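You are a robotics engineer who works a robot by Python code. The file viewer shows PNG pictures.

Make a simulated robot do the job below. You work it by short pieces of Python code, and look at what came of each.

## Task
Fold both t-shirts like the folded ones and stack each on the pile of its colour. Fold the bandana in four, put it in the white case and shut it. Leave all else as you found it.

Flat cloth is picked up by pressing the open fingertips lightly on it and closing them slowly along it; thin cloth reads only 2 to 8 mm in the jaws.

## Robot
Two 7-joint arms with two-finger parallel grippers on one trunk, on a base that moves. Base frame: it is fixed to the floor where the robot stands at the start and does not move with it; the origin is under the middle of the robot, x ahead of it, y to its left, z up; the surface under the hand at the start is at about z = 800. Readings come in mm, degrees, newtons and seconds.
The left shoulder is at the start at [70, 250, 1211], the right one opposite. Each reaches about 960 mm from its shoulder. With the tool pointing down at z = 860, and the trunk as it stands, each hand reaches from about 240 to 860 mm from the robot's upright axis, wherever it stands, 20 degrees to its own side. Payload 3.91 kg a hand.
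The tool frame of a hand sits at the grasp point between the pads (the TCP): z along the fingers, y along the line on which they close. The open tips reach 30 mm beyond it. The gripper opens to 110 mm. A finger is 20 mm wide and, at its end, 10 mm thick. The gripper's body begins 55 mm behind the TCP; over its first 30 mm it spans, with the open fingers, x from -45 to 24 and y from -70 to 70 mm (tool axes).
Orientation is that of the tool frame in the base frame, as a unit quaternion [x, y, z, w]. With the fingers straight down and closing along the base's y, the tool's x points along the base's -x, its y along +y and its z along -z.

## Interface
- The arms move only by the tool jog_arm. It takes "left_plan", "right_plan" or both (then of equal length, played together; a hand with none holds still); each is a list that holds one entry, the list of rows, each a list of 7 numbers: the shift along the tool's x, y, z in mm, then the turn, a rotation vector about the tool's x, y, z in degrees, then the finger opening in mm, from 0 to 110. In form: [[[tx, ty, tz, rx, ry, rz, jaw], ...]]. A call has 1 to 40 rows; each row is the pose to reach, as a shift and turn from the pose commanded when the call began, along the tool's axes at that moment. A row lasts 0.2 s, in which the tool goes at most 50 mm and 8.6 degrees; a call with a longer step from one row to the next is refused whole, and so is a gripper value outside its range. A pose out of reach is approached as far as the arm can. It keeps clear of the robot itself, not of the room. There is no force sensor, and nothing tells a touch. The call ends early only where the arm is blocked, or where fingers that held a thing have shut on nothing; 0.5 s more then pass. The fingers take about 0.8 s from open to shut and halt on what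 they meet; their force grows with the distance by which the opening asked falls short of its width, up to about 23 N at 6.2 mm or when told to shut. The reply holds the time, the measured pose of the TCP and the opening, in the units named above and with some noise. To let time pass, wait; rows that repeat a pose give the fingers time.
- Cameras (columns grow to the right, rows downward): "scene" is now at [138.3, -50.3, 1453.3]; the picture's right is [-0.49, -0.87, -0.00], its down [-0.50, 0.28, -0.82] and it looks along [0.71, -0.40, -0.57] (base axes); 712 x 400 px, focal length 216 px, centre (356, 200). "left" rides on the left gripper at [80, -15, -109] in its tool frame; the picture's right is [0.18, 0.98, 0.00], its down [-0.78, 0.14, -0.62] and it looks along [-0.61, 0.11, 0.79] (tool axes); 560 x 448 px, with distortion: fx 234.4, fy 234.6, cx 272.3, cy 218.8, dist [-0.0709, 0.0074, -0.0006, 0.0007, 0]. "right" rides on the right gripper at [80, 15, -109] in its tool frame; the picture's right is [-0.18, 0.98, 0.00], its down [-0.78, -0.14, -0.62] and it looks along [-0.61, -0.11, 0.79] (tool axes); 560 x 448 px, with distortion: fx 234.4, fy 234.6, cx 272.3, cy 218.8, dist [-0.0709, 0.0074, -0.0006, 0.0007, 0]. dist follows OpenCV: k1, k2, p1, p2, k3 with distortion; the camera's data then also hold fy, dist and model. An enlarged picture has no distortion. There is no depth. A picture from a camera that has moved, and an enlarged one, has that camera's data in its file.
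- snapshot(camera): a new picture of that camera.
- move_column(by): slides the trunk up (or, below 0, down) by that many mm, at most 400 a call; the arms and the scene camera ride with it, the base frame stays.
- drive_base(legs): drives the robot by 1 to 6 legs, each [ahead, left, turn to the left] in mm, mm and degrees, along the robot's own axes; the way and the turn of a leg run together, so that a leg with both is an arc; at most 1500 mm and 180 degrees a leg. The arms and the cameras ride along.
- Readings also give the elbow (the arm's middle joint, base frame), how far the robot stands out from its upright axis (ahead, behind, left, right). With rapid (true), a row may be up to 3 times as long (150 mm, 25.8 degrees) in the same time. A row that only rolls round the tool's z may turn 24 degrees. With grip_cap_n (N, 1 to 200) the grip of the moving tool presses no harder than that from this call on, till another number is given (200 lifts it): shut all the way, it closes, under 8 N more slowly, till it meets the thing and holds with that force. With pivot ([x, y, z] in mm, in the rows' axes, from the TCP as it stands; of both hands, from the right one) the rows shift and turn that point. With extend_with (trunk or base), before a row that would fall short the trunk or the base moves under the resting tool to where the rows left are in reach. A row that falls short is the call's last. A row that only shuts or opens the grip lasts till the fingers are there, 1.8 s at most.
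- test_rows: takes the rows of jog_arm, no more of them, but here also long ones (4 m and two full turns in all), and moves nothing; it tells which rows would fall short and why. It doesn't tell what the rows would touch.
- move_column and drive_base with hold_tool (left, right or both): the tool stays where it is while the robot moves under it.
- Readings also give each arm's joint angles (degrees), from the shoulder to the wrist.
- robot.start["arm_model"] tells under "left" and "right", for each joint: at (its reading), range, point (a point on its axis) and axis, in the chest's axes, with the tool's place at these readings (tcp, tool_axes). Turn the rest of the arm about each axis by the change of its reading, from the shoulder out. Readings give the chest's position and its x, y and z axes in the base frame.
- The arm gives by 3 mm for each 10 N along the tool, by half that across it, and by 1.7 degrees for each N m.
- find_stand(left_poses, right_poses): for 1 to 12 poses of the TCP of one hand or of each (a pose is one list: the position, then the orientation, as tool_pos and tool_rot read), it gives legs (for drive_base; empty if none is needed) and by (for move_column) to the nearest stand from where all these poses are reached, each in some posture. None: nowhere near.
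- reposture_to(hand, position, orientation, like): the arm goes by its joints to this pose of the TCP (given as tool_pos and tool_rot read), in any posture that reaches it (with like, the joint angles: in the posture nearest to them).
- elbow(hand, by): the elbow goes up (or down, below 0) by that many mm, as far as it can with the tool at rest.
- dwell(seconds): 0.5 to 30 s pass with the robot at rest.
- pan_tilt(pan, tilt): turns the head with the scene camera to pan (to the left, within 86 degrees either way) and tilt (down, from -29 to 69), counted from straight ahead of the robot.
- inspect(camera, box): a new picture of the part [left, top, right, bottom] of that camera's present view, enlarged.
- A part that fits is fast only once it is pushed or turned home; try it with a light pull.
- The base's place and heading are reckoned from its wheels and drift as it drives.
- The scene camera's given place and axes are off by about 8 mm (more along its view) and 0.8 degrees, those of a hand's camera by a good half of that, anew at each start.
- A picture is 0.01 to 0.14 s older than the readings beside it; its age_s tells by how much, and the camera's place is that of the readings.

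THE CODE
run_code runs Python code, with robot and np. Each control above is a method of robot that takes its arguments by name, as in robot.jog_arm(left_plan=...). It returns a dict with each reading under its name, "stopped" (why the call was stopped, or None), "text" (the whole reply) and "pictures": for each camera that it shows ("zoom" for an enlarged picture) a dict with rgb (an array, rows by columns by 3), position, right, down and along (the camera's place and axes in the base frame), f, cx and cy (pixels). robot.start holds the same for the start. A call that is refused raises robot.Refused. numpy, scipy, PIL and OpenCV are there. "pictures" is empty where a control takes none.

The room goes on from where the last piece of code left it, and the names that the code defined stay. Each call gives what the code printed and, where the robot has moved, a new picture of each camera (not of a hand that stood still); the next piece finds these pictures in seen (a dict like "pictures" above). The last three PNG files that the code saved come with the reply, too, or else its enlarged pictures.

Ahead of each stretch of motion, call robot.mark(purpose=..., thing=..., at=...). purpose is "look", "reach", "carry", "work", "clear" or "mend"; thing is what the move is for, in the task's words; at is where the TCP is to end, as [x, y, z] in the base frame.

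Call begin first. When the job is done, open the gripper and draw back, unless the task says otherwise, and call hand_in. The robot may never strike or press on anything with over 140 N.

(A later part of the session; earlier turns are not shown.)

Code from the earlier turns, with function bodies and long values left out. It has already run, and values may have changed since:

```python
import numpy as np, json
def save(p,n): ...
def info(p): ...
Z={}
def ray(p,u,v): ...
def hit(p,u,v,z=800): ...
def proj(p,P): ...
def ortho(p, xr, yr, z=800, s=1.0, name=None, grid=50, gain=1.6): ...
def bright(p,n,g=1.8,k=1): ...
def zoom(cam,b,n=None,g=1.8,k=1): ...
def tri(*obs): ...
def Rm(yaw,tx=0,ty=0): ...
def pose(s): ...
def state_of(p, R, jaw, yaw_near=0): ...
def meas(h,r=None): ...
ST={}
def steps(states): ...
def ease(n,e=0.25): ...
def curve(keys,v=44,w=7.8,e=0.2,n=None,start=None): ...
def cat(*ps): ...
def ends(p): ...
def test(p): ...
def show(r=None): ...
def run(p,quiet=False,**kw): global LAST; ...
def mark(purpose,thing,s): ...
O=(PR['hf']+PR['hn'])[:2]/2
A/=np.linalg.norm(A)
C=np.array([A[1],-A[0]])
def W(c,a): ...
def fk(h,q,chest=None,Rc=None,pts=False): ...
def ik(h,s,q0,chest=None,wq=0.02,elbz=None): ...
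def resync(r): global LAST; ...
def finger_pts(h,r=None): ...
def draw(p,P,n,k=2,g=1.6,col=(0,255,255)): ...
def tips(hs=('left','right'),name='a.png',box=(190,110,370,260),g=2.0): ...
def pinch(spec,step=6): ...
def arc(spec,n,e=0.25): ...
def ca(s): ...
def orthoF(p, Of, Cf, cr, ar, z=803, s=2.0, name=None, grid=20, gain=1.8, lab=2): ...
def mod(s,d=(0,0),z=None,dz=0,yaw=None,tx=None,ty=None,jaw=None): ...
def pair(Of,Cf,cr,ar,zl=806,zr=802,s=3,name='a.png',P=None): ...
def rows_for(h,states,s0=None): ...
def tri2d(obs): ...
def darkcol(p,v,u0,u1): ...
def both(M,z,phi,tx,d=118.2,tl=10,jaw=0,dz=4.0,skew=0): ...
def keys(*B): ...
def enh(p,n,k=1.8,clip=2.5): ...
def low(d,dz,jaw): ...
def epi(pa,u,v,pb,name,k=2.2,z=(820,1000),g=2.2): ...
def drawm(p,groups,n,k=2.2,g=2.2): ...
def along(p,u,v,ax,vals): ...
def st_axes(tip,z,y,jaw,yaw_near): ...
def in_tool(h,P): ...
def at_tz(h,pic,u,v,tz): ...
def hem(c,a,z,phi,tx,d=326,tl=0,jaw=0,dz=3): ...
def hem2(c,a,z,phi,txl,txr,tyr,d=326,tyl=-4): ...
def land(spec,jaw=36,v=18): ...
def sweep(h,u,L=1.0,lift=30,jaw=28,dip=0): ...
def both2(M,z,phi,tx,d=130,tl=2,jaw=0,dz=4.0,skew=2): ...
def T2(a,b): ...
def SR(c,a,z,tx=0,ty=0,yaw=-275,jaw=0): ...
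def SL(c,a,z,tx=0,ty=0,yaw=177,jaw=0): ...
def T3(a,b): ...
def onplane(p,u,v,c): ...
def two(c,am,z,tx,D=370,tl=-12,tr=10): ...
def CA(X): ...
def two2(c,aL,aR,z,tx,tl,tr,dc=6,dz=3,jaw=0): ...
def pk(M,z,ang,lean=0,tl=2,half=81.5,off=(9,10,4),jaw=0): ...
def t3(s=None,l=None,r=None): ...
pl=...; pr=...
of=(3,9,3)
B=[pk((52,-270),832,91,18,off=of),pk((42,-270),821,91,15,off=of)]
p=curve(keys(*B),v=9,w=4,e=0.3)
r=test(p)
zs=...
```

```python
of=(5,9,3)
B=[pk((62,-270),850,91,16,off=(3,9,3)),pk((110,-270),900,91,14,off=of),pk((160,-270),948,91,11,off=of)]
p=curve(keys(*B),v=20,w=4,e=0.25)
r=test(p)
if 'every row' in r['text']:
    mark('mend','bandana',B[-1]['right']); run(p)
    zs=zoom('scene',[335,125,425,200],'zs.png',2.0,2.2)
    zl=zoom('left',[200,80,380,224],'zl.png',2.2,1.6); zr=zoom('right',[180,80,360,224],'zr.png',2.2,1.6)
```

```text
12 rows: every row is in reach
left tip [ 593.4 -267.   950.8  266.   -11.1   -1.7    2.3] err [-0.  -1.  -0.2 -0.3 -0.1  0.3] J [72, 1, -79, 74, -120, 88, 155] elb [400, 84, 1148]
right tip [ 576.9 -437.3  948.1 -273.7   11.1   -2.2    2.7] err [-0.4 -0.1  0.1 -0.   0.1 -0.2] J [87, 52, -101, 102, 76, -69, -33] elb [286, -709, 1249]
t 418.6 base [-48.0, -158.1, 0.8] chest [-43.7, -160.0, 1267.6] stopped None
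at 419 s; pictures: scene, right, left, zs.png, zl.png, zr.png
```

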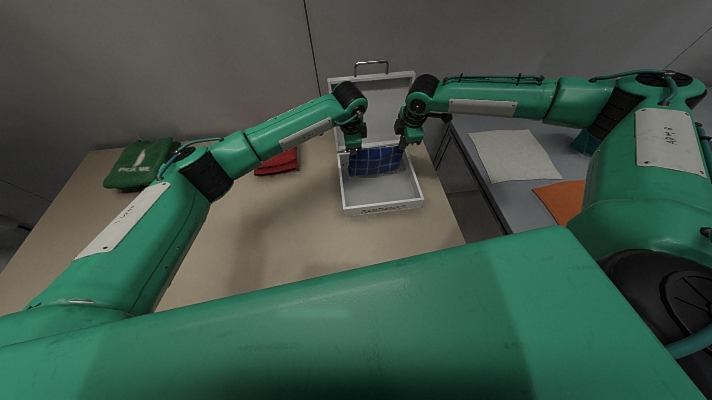

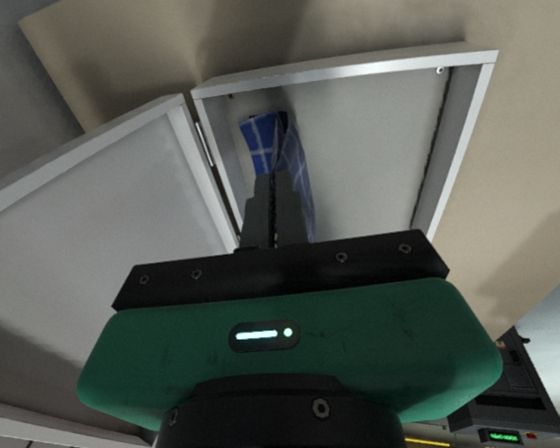

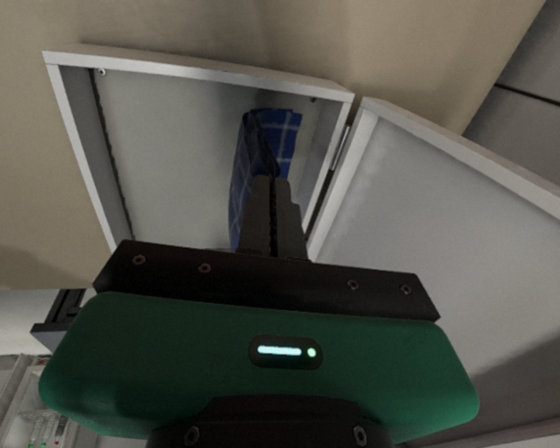

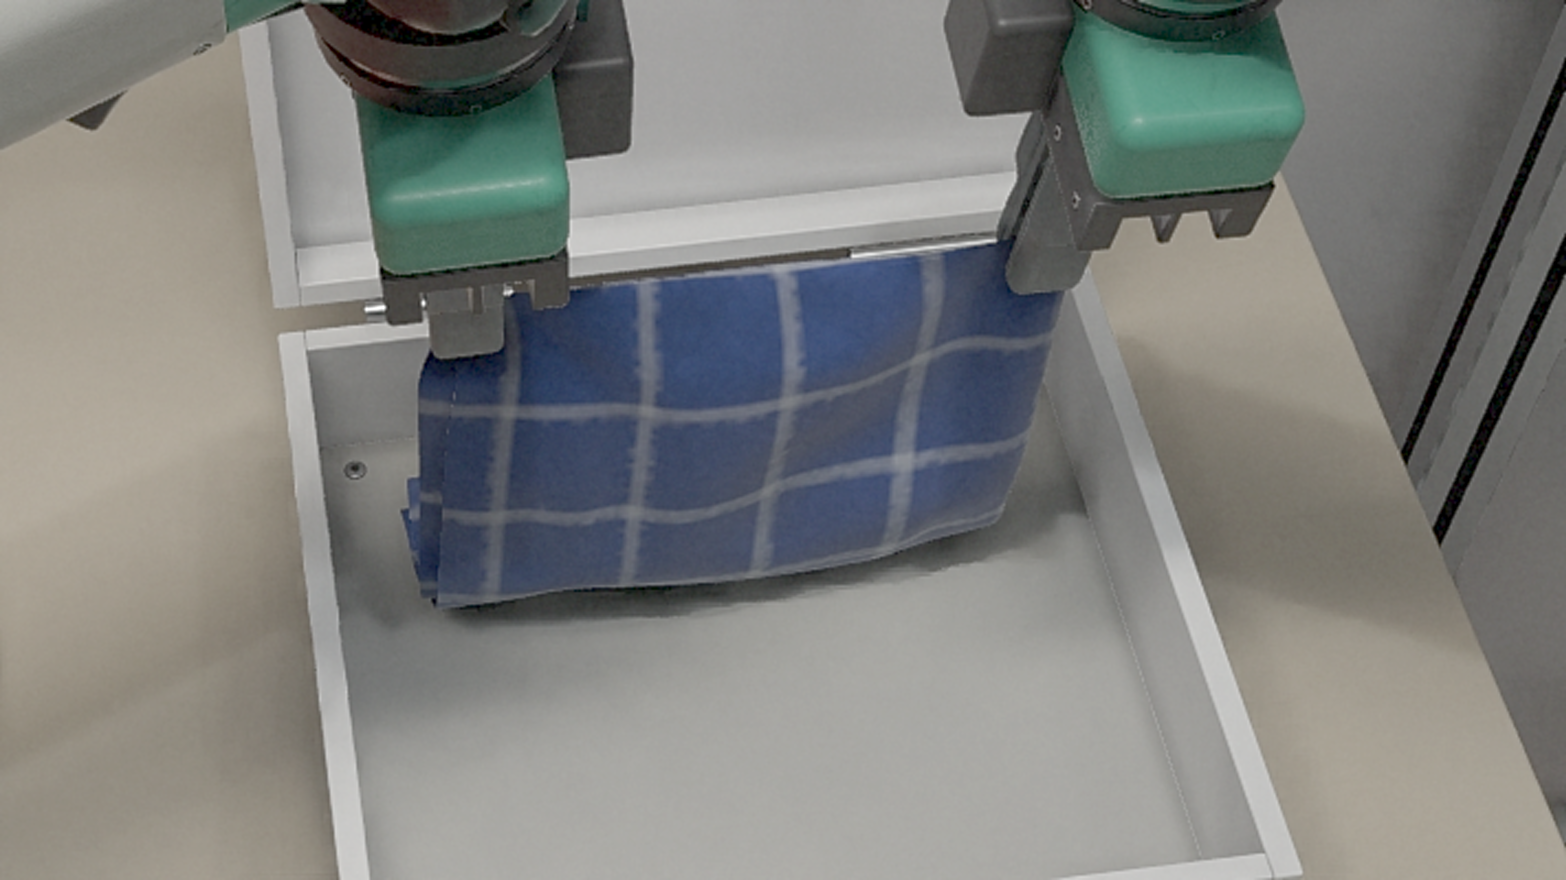

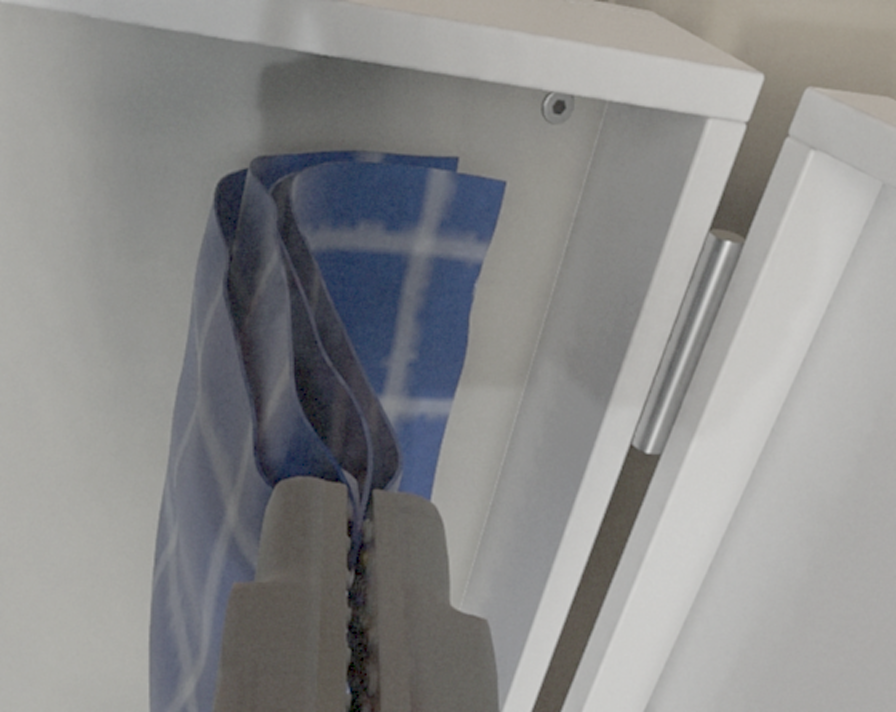

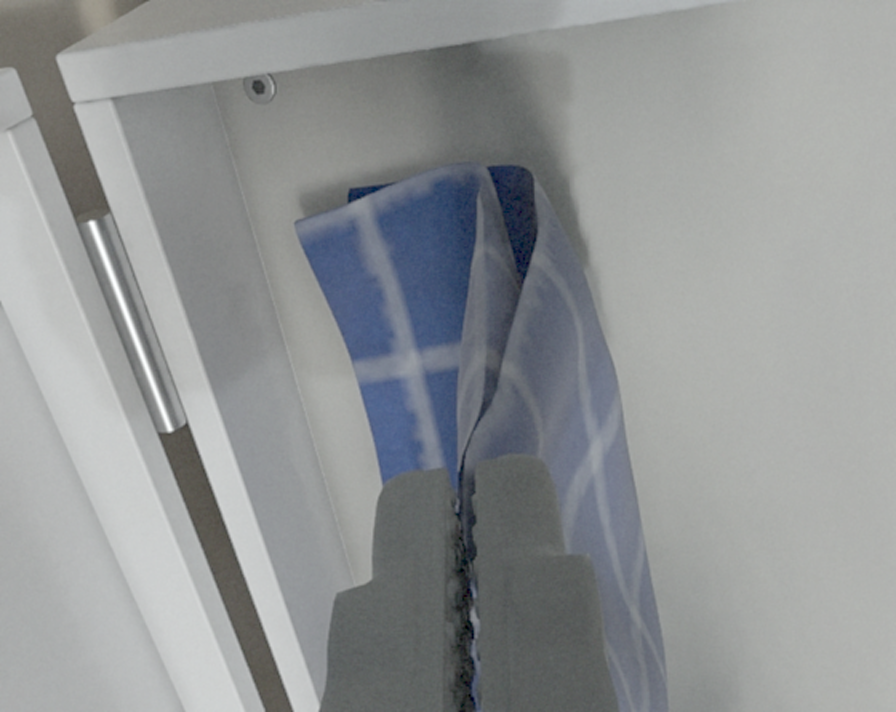

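```python
B=[pk((192,-270),980,91,10,off=of)]
p=curve(keys(*B),v=14,w=4,e=0.3)
mark('mend','bandana',B[-1]['right']); run(p)
zs=zoom('scene',[335,115,425,190],'zs.png',2.0,2.2)
zl=zoom('left',[200,80,380,224],'zl.png',2.2,1.6); zr=zoom('right',[180,80,360,224],'zr.png',2.2,1.6)
```

```text
left tip [ 625.  -269.   982.7  266.3  -10.1   -1.8    2.3] err [-0.3 -0.4 -0.3 -0.1 -0.1  0.2] J [75, -1, -77, 66, -117, 89, 150] elb [406, 67, 1171]
right tip [ 609.5 -440.2  980.  -273.7    9.8   -2.     2.7] err [ 0.3 -0.4 -0.  -0.1 -0.2  0. ] J [89, 50, -98, 96, 81, -73, -38] elb [301, -696, 1259]
t 420.4 base [-48.0, -158.1, 0.8] chest [-43.5, -160.1, 1267.5] stopped None
at 421 s; pictures: scene, right, left, zs.png, zl.png, zr.png
```

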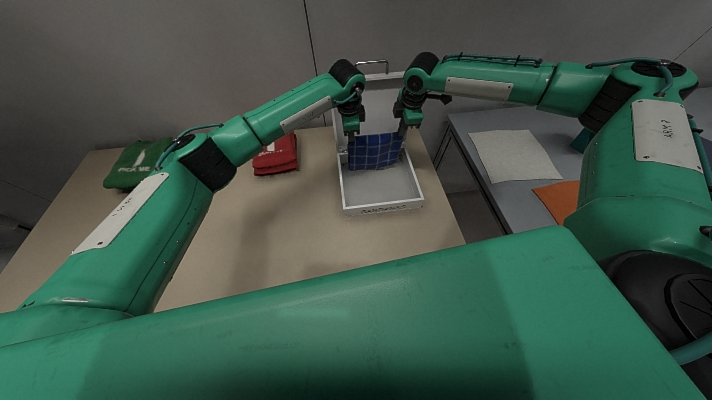

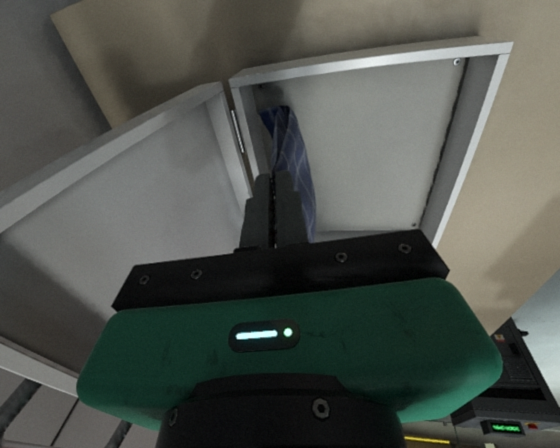

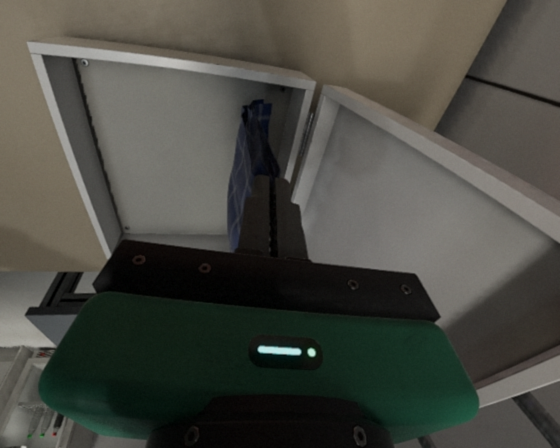

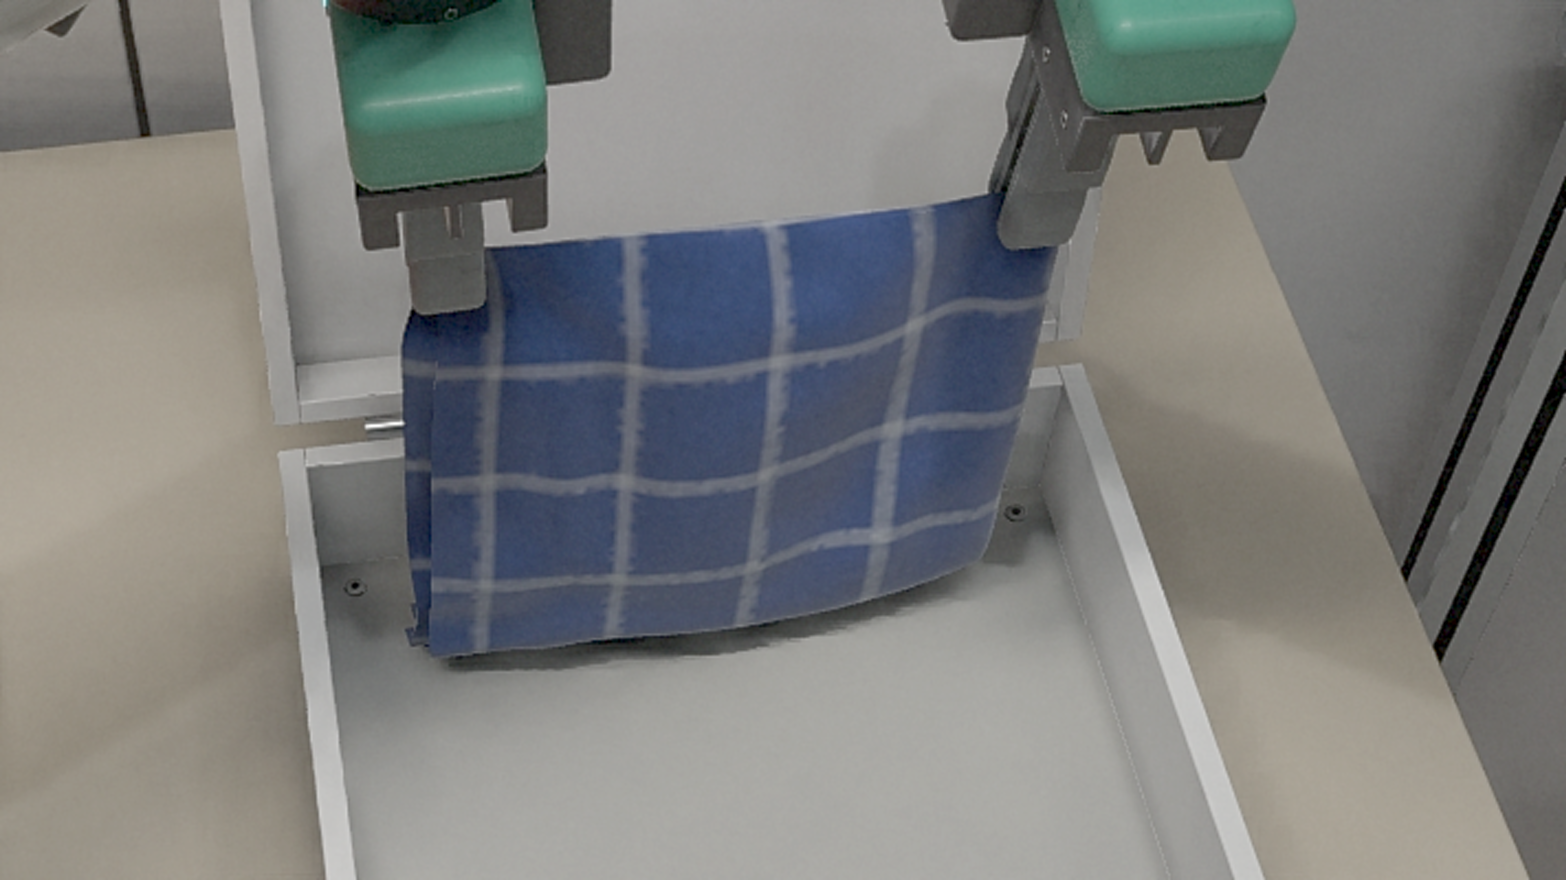

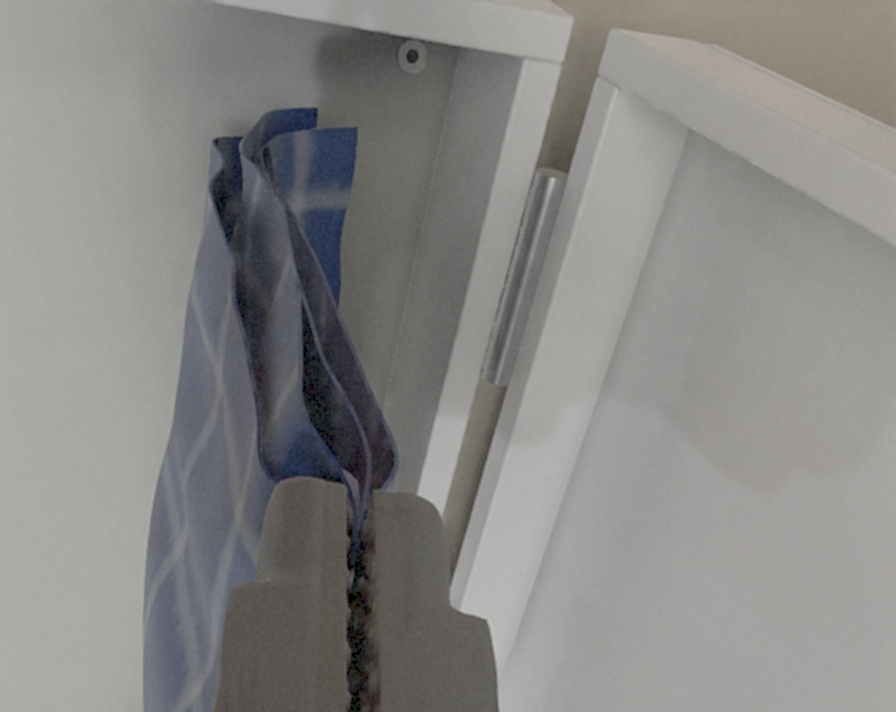

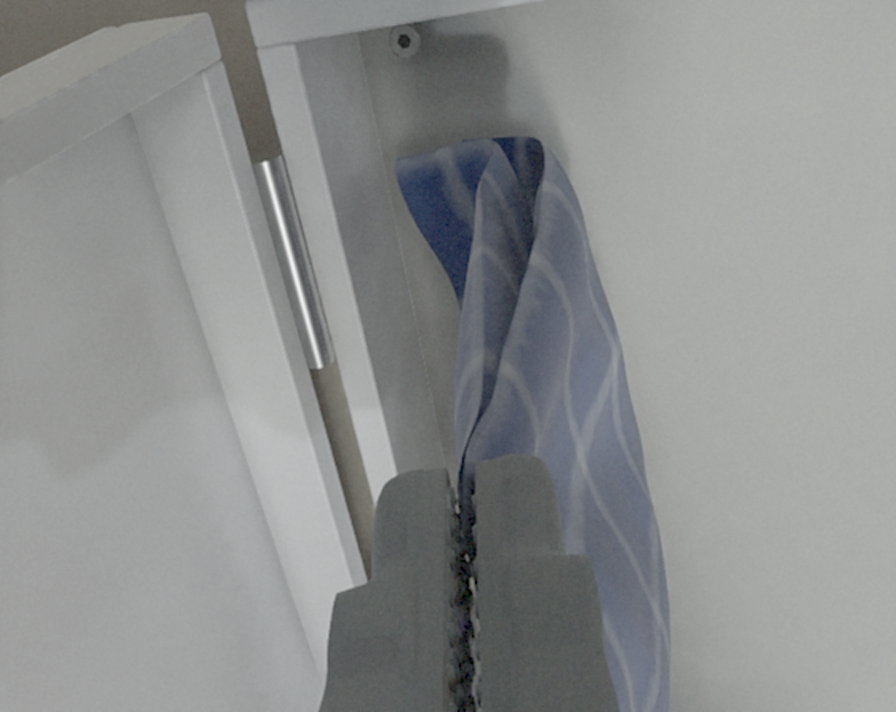

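```python
B=[pk((166,-270),966,91,12,off=of),pk((122,-270),928,91,16,off=of),pk((78,-270),880,91,18,off=(4,9,3)),pk((50,-270),842,91,16,off=(3,9,3)),pk((41,-270),821,91,15,off=(3,9,3))]
p=curve(keys(*B),v=17,w=4,e=0.25)
r=test(p)
if 'every row' in r['text']:
    mark('carry','bandana',B[-1]['right']); run(p)
    zs=zoom('scene',[345,140,425,205],'zs.png',2.0,2.2)
    zl=zoom('left',[235,135,455,285],'zl.png',2.2,1.7); zr=zoom('right',[90,125,320,275],'zr.png',2.2,1.7)
```

```text
18 rows: every row is in reach
left tip [ 472.5 -256.2  823.7  266.1  -14.9   -1.8    2.3] err [-0.3 -0.1 -0.3 -0.2  0.1  0.2] J [59, 6, -90, 91, -135, 84, 172] elb [361, 122, 1063]
right tip [ 458.5 -426.9  821.4 -273.6   15.    -2.     2.7] err [-0.2  0.6  0.4  0.1 -0.  -0. ] J [73, 57, -108, 116, 50, -60, -13] elb [249, -730, 1193]
t 424.7 base [-48.0, -158.1, 0.8] chest [-44.8, -160.1, 1267.7] stopped None
at 425 s; pictures: scene, right, left, zs.png, zl.png, zr.png
```

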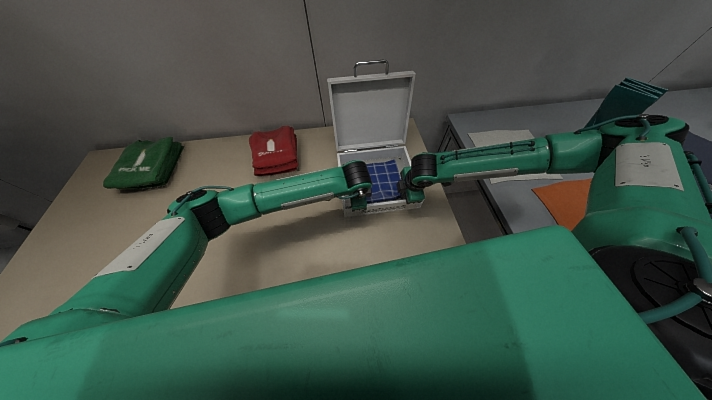

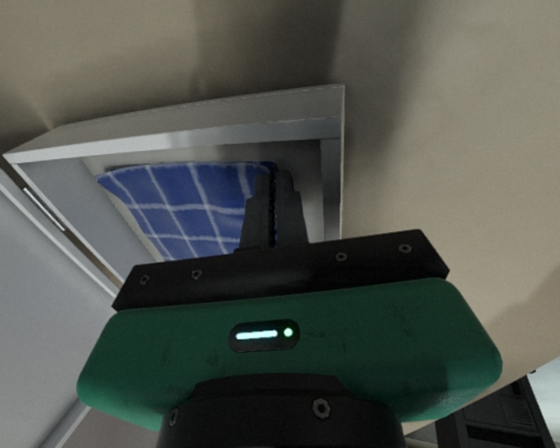

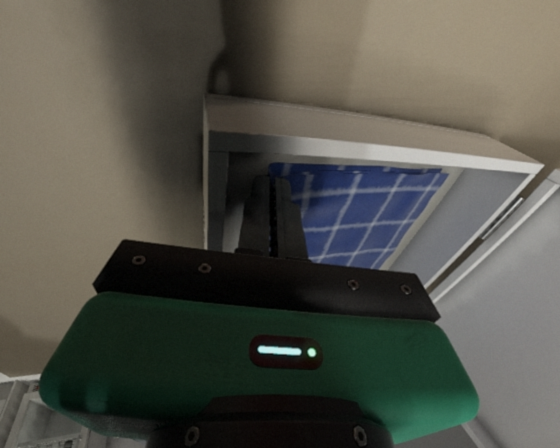

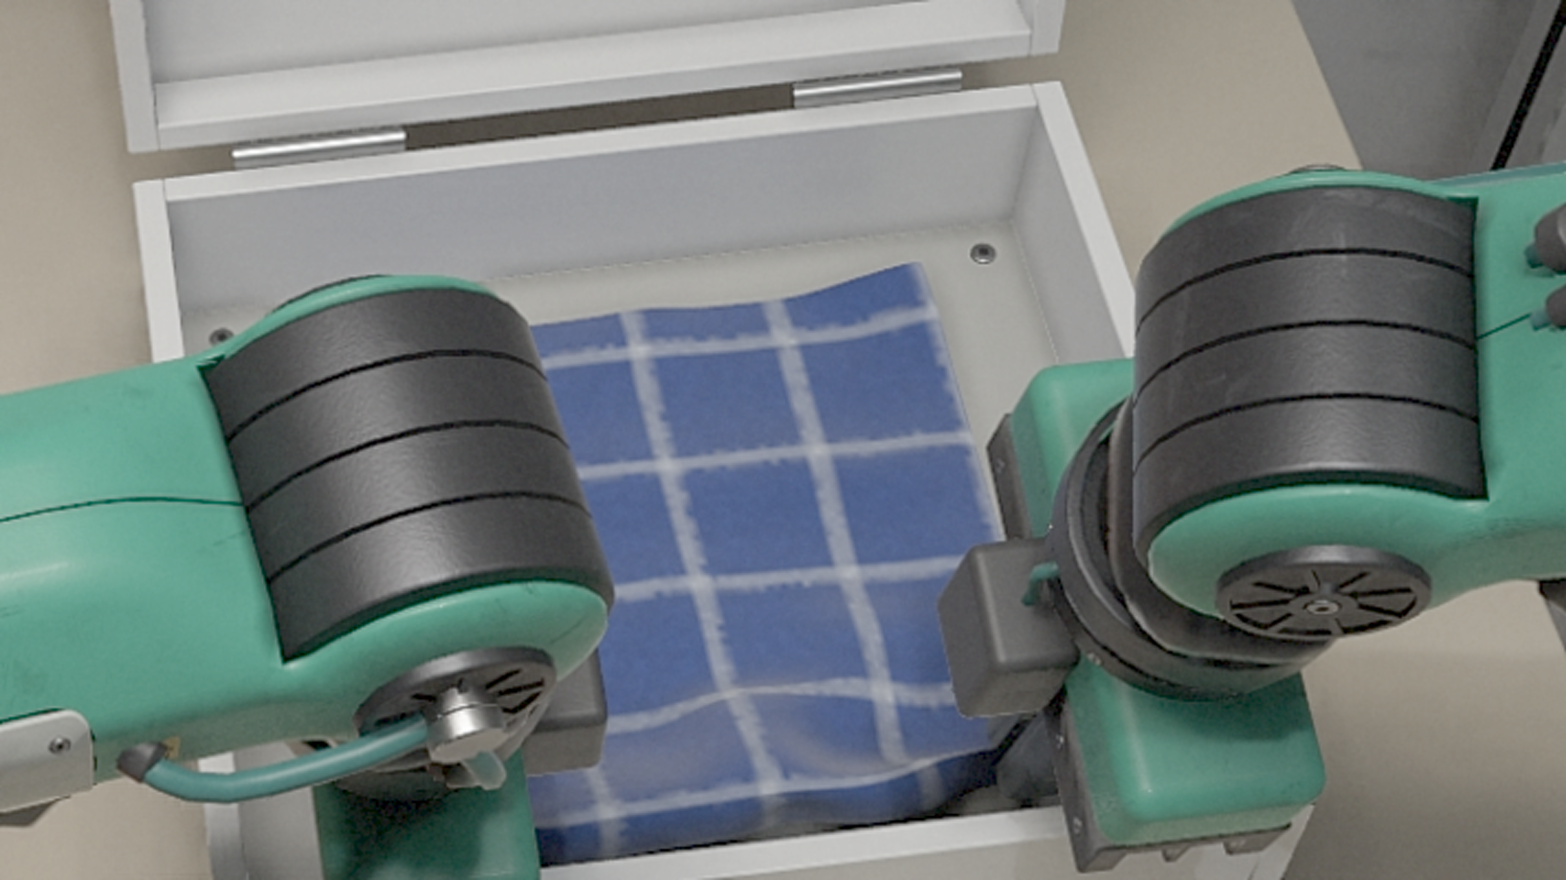

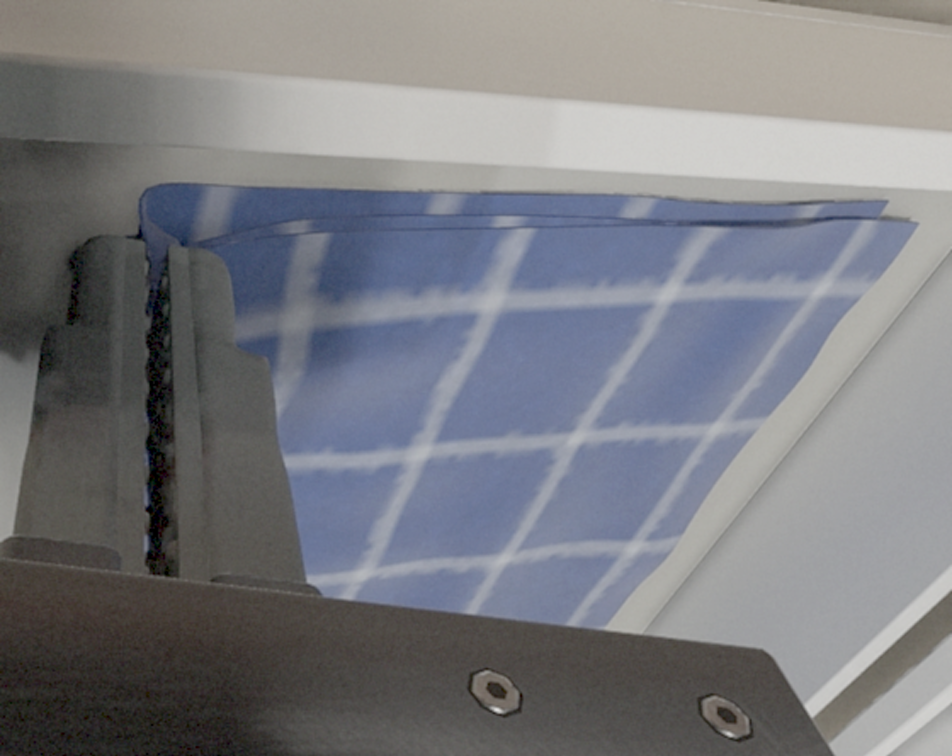

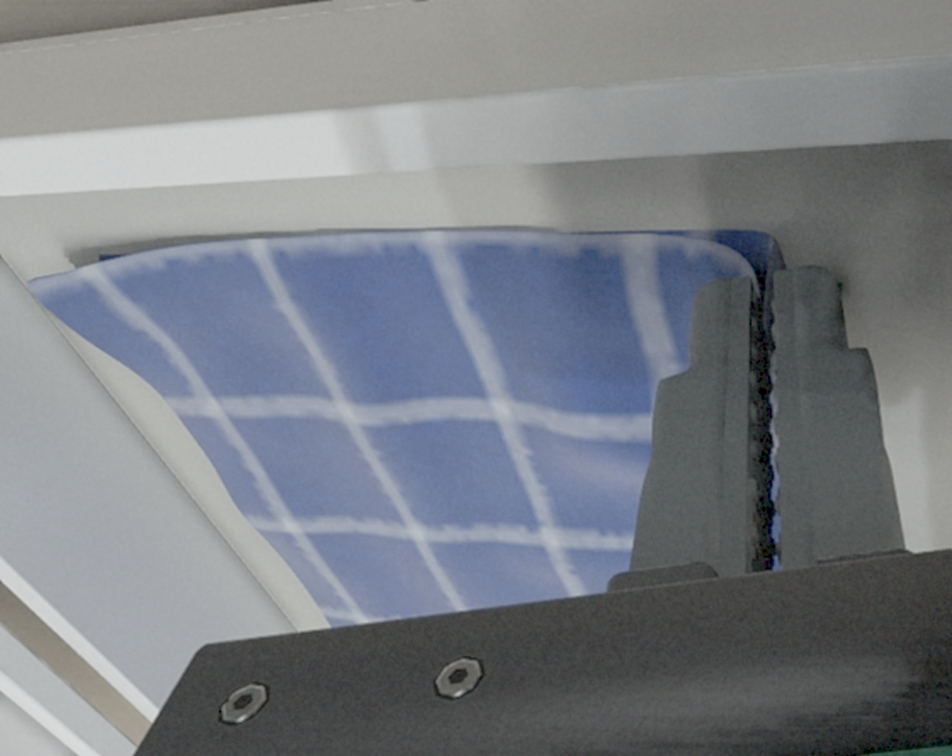

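```python
of=(3,9,3)
B=[pk((c_,-270),z_,91,l_,off=of,jaw=j_) for c_,z_,l_,j_ in[(42,822,14.5,13),(41,824,13,13),(38,830,9,13),(34,839,5,13),(31,853,2,14),(32,880,0,18),(38,915,0,26),(45,940,0,34)]]
p={h:np.array([b[h] for b in B]) for h in ST}
r=test(p)
if 'every row' in r['text']:
    mark('clear','bandana',B[-1]['right']); run(p)
    zs=zoom('scene',[335,140,435,222],'zs.png',2.0,2.2)
    zl=zoom('left',[200,60,440,252],'zl.png',2.2,1.7); zr=zoom('right',[110,60,350,252],'zr.png',2.2,1.7)
```

```text
8 rows: every row is in reach
left tip [ 476.4 -256.8  943.2  266.2    0.    -1.9   34.3] err [-0.4 -0.3  0.2 -0.1  0.   0.1] J [68, 5, -79, 89, -112, 96, 166] elb [390, 110, 1119]
right tip [ 463.1 -428.7  939.7 -273.8    0.1   -1.9   33.5] err [ 0.4 -0.8 -0.3 -0.1  0.1  0.1] J [87, 58, -103, 115, 82, -75, -27] elb [256, -733, 1250]
t 426.9 base [-48.0, -158.0, 0.8] chest [-44.3, -160.1, 1267.4] stopped None
at 427 s; pictures: scene, right, left, zs.png, zl.png, zr.png
```

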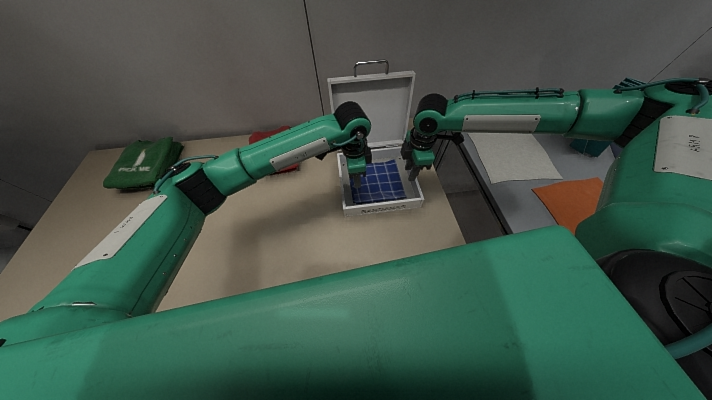

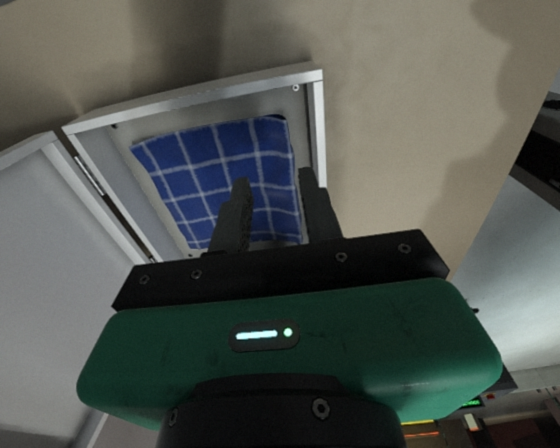

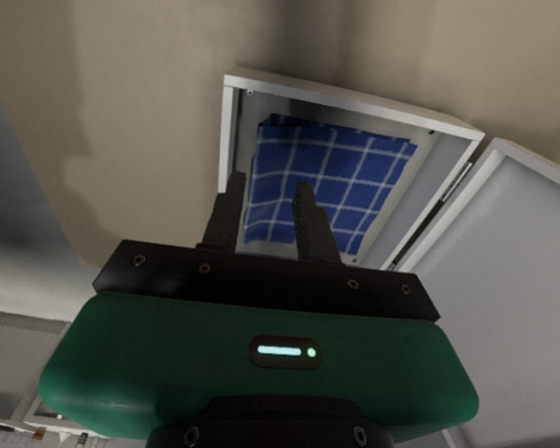

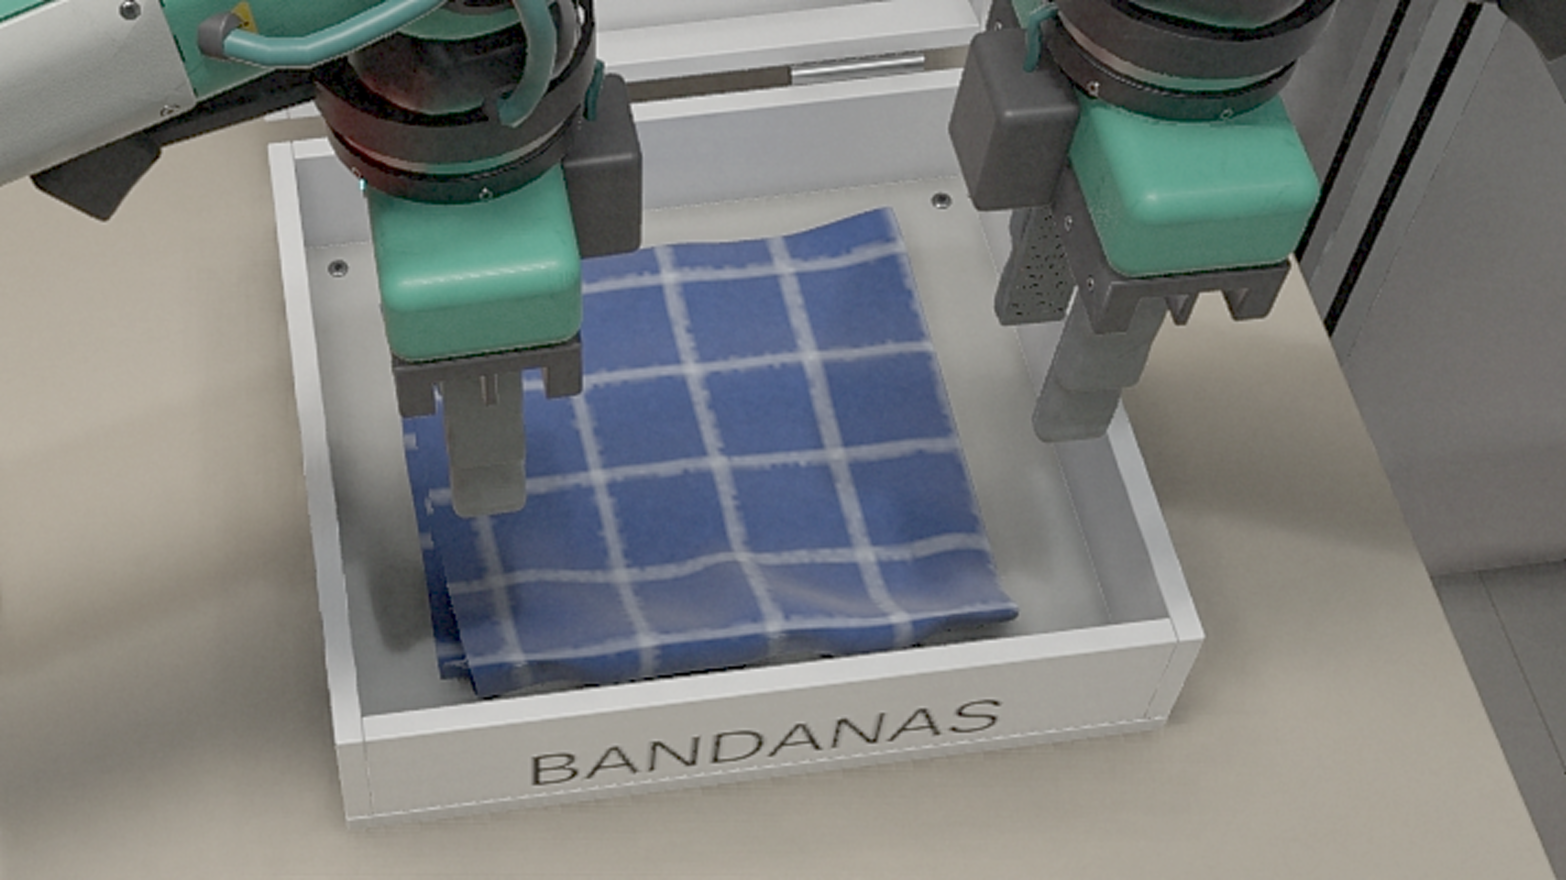

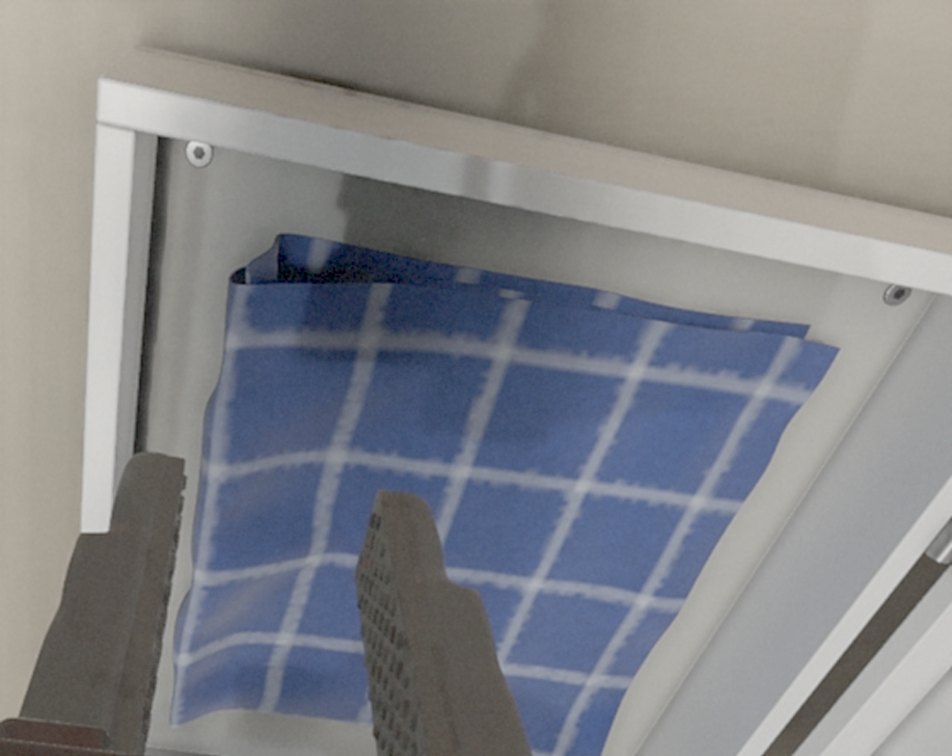

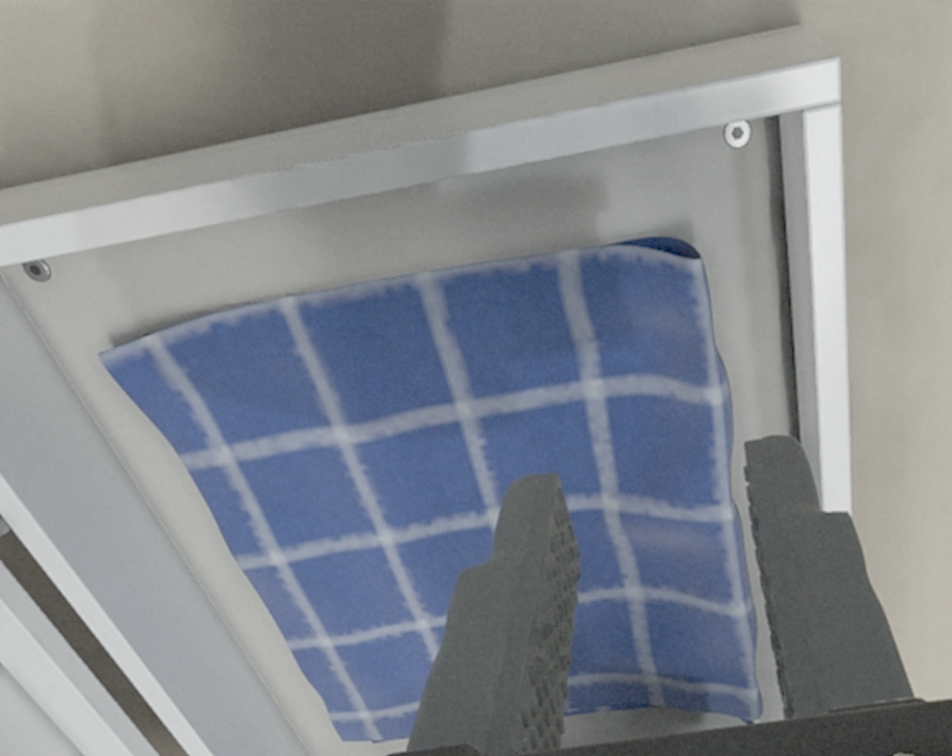

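```python
def t4(s=None,l=None,r=None,ks=2.2,k=1.7):
    ob=[]
    if s: ob.append((zs,s[0]/ks,s[1]/ks))
    if l: ob.append((zl,l[0]/k,l[1]/k))
    if r: ob.append((zr,r[0]/k,r[1]/k))
    X,res=tri(*ob); return CA(X),X[2],res
print('crease L',t4(None,(238,283),(750,715)),'crease R',t4(None,(178,720),(698,260)))
print('cross s1/2',t4(None,(338,457),(632,595)),t4(None,(320,560),(610,503)),t4(None,(283,638),(595,388)))
print('crease x',t4(None,(215,470),(738,610)),t4(None,(200,578),(724,514)),t4(None,(185,658),(714,397)))
print('flat',t4(None,(583,487),(398,546)),t4(None,(583,487),(425,625)),t4(None,(535,592),(382,540)))
ps=robot.snapshot(camera='scene')['pictures']['scene']
zh=zoom('scene',[320,50,425,110],'zh.png',1.6,2)
```

```text
crease L (array([  31.1, -179.3]), np.float64(824.7), [0.1, 0.1]) crease R (array([  32.3, -361.1]), np.float64(824.7), [3.0, 3.0])
cross s1/2 (array([  72.6, -236.2]), np.float64(808.6), [2.4, 2.4]) (array([  74.4, -279. ]), np.float64(810.1), [3.8, 3.8]) (array([  69.9, -321.6]), np.float64(808.1), [2.5, 2.5])
crease x (array([  32. , -238.4]), np.float64(828.7), [1.4, 1.4]) (array([  32.8, -281.4]), np.float64(830.7), [1.6, 1.6]) (array([  31.8, -322.1]), np.float64(828.9), [2.1, 2.1])
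flat (array([ 175.3, -248.4]), np.float64(771.1), [6.1, 6.1]) (array([ 160.4, -231.4]), np.float64(805.5), [4.3, 4.3]) (array([ 159.8, -276.7]), np.float64(809.9), [3.6, 3.6])
at 427 s; pictures: zh.png
```

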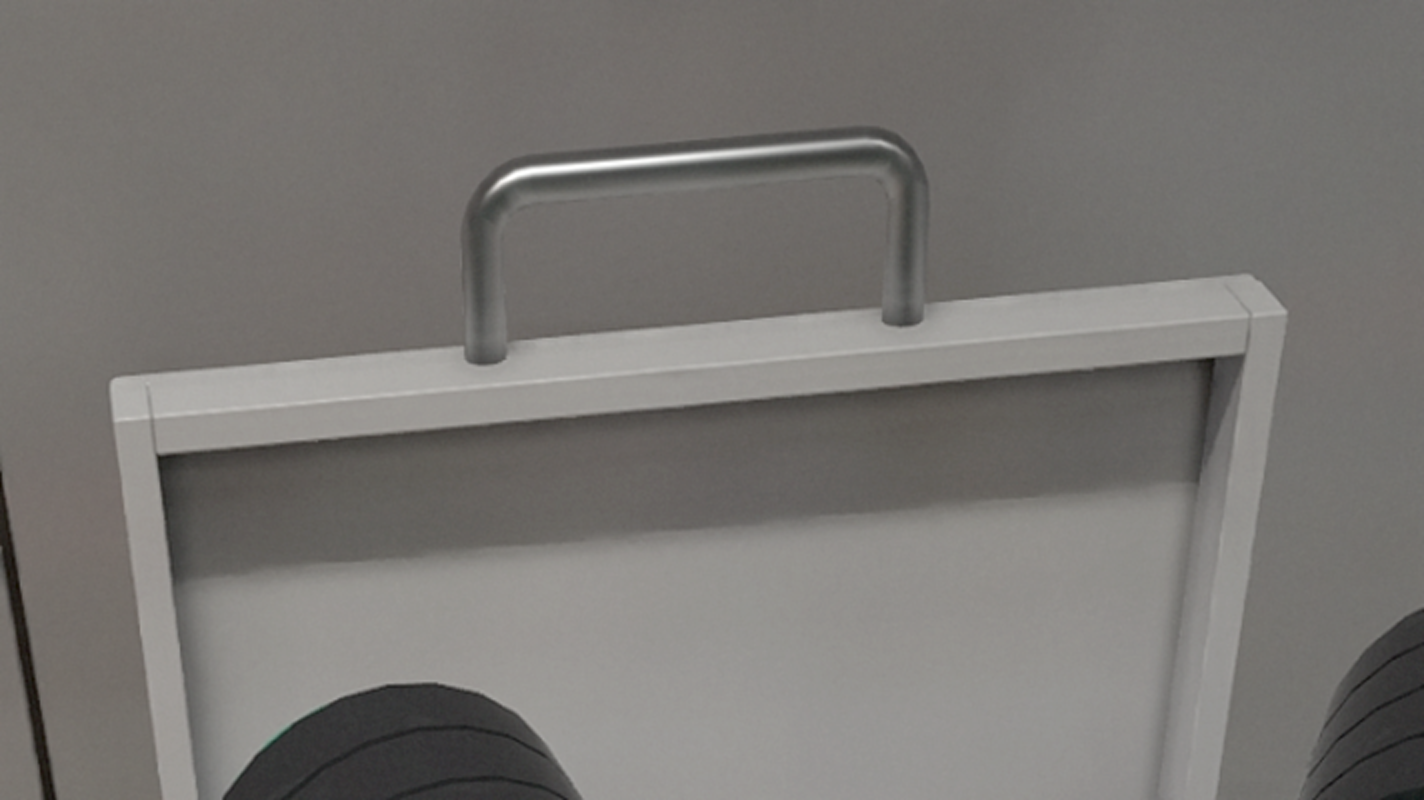

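```python
def ona(p,u,v,a):
    d=ray(p,u,v); o=p['position']; t=(a-(o[:2]-O)@A)/(d[:2]@A); X=o+t*d; return np.round([(X[:2]-O)@C,X[2]],1)
def onc(p,u,v,c):
    d=ray(p,u,v); o=p['position']; t=(c-(o[:2]-O)@C)/(d[:2]@C); X=o+t*d; return np.round([(X[:2]-O)@A,X[2]],1)
pl=robot.snapshot(camera='left')['pictures']['left']; pr=robot.snapshot(camera='right')['pictures']['right']
zl2=zoom('left',[420,120,540,230],'zl2.png',1.8,1.5); zr2=zoom('right',[20,110,140,220],'zr2.png',1.8,1.5)
for c in(300,315,330,345): print(c,'TL',onc(zh,114/2,421/2,c),'TR',onc(zh,1286/2,313/2,c),'bar',onc(zh,697/2,164/2,c+35),onc(zh,485/2,250/2,c+35),onc(zh,907/2,215/2,c+35))
Zc=Z['case']; print('old',tri((Zc,515/1.5,66/1.5),(zh,114/2,421/2)),tri((Zc,866/1.5,114/1.5),(zh,1286/2,313/2)),tri((Zc,700/1.5,41/1.5),(zh,697/2,164/2)))
```

```text
300 TL [-120.3 1105.7] TR [-392.3 1112.7] bar [-258.3 1135.9] [-209.6 1120. ] [-308.8 1121.9]
315 TL [-120.1 1097.3] TR [-398.3 1104.5] bar [-261.1 1128.6] [-211.3 1112.3] [-312.7 1114.2]
330 TL [-119.9 1088.9] TR [-404.3 1096.2] bar [-263.9 1121.2] [-213.  1104.6] [-316.5 1106.6]
345 TL [-119.6 1080.4] TR [-410.2 1087.9] bar [-266.7 1113.8] [-214.7 1096.9] [-320.4 1098.9]
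old (array([ 695.2, -215.5, 1127.4]), [0.3, 0.3]) (array([ 658.8, -462.4, 1144.2]), [0.8, 0.8]) (array([ 699.5, -342.3, 1166.8]), [1.5, 1.5])
at 427 s; pictures: zl2.png, zr2.png
```

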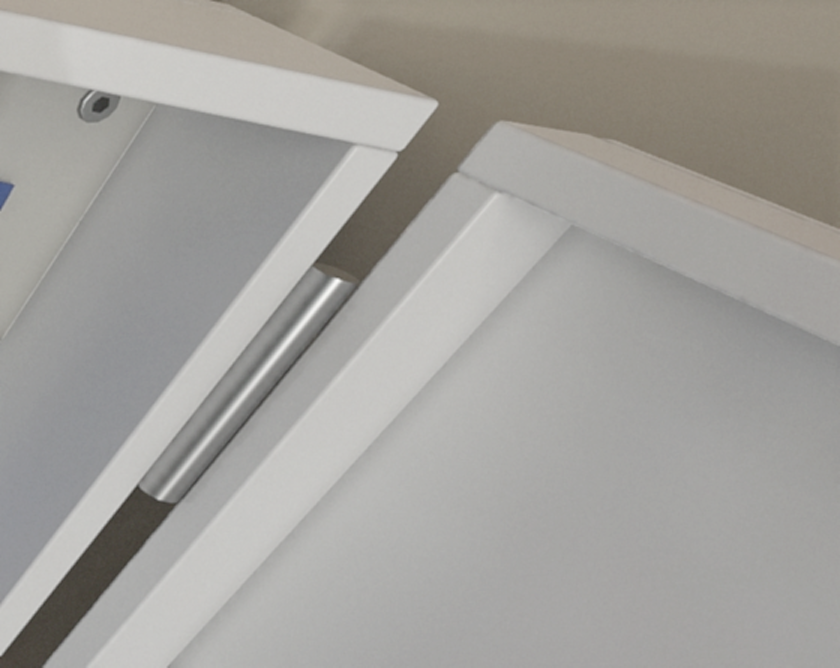

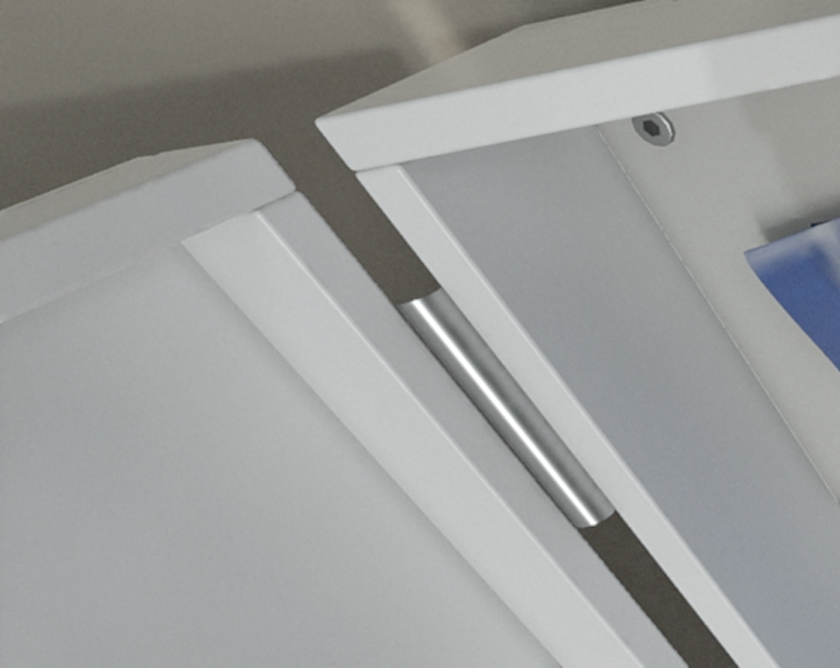

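```python
KR=[np.r_[W(85,-338),1075,-274,3,-1,38],np.r_[W(215,-295),1190,-274,8,0,42],np.r_[W(320,-268),1192,-274,12,0,44]]
KL=[np.r_[W(35,-90),975,252,0,-2,40],np.r_[W(0,70),1000,222,0,0,50],np.r_[W(-30,190),1010,200,0,0,60]]
p=curve({'left':KL,'right':KR},v=38,e=0.3)
Hg=np.array([256,855.]); Rr=293; 
def lidpose(th,tx,jaw,a=-268,deep=12,R_=None,H=None):
    R_=R_ or Rr; H=Hg if H is None else H
    b=H+R_*np.array([-np.cos(np.radians(th)),np.sin(np.radians(th))]); t=b+deep*np.array([np.sin(np.radians(tx)),-np.cos(np.radians(tx))])
    return np.r_[W(t[0],a),t[1],-274,tx,0,jaw]
arcp=curve({'right':[lidpose(104.5,12,40)]+[lidpose(t,12+(104.5-t)/102*43,13) for t in(90,75,60,45,30,15,3)]},v=30,start=ends(p))
arcp['left']=np.array([KL[-1]]*len(arcp['right']))
r=test(cat(p,{h:arcp[h] for h in p}))
```

```text
42 rows: every row is in reach
at 427 s; pictures: scene
```

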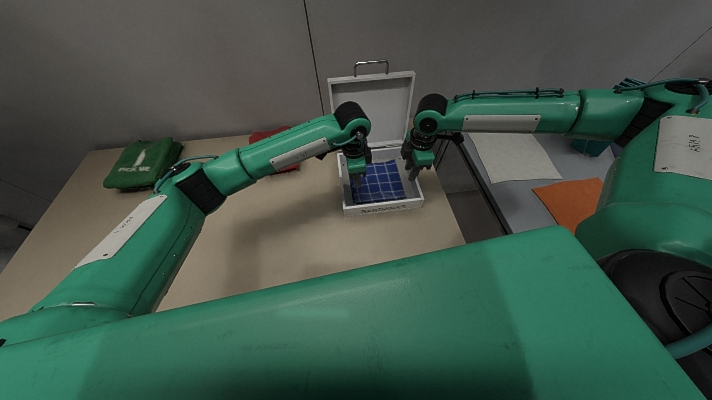

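```python
mark('reach','white case lid',KR[-1]); run(p)
zr=zoom('right',[170,60,390,236],'zr.png',1.8,2)
zs=zoom('scene',[335,140,435,222],'zs.png',2.0,2)
zh2=zoom('scene',[330,25,420,95],'zh2.png',1.8,1.6)
```

```text
left tip [ 430.2  117.8 1010.4  200.    -0.1   -0.1   58.1] err [-0.4 -0.2  0.4  0.  -0.1 -0.1] J [70, 59, -72, 122, -98, 96, 80] elb [226, 428, 1199]
right tip [ 741.6 -367.1 1192.3 -274.    11.9   -0.    43.7] err [-0.5 -0.2  0.3  0.  -0.1 -0. ] J [104, 26, -93, 61, 91, -89, -51] elb [383, -563, 1353]
t 431.5 base [-48.0, -158.0, 0.8] chest [-43.8, -157.4, 1267.2] stopped None
at 431 s; pictures: scene, right, left, zr.png, zs.png, zh2.png
```

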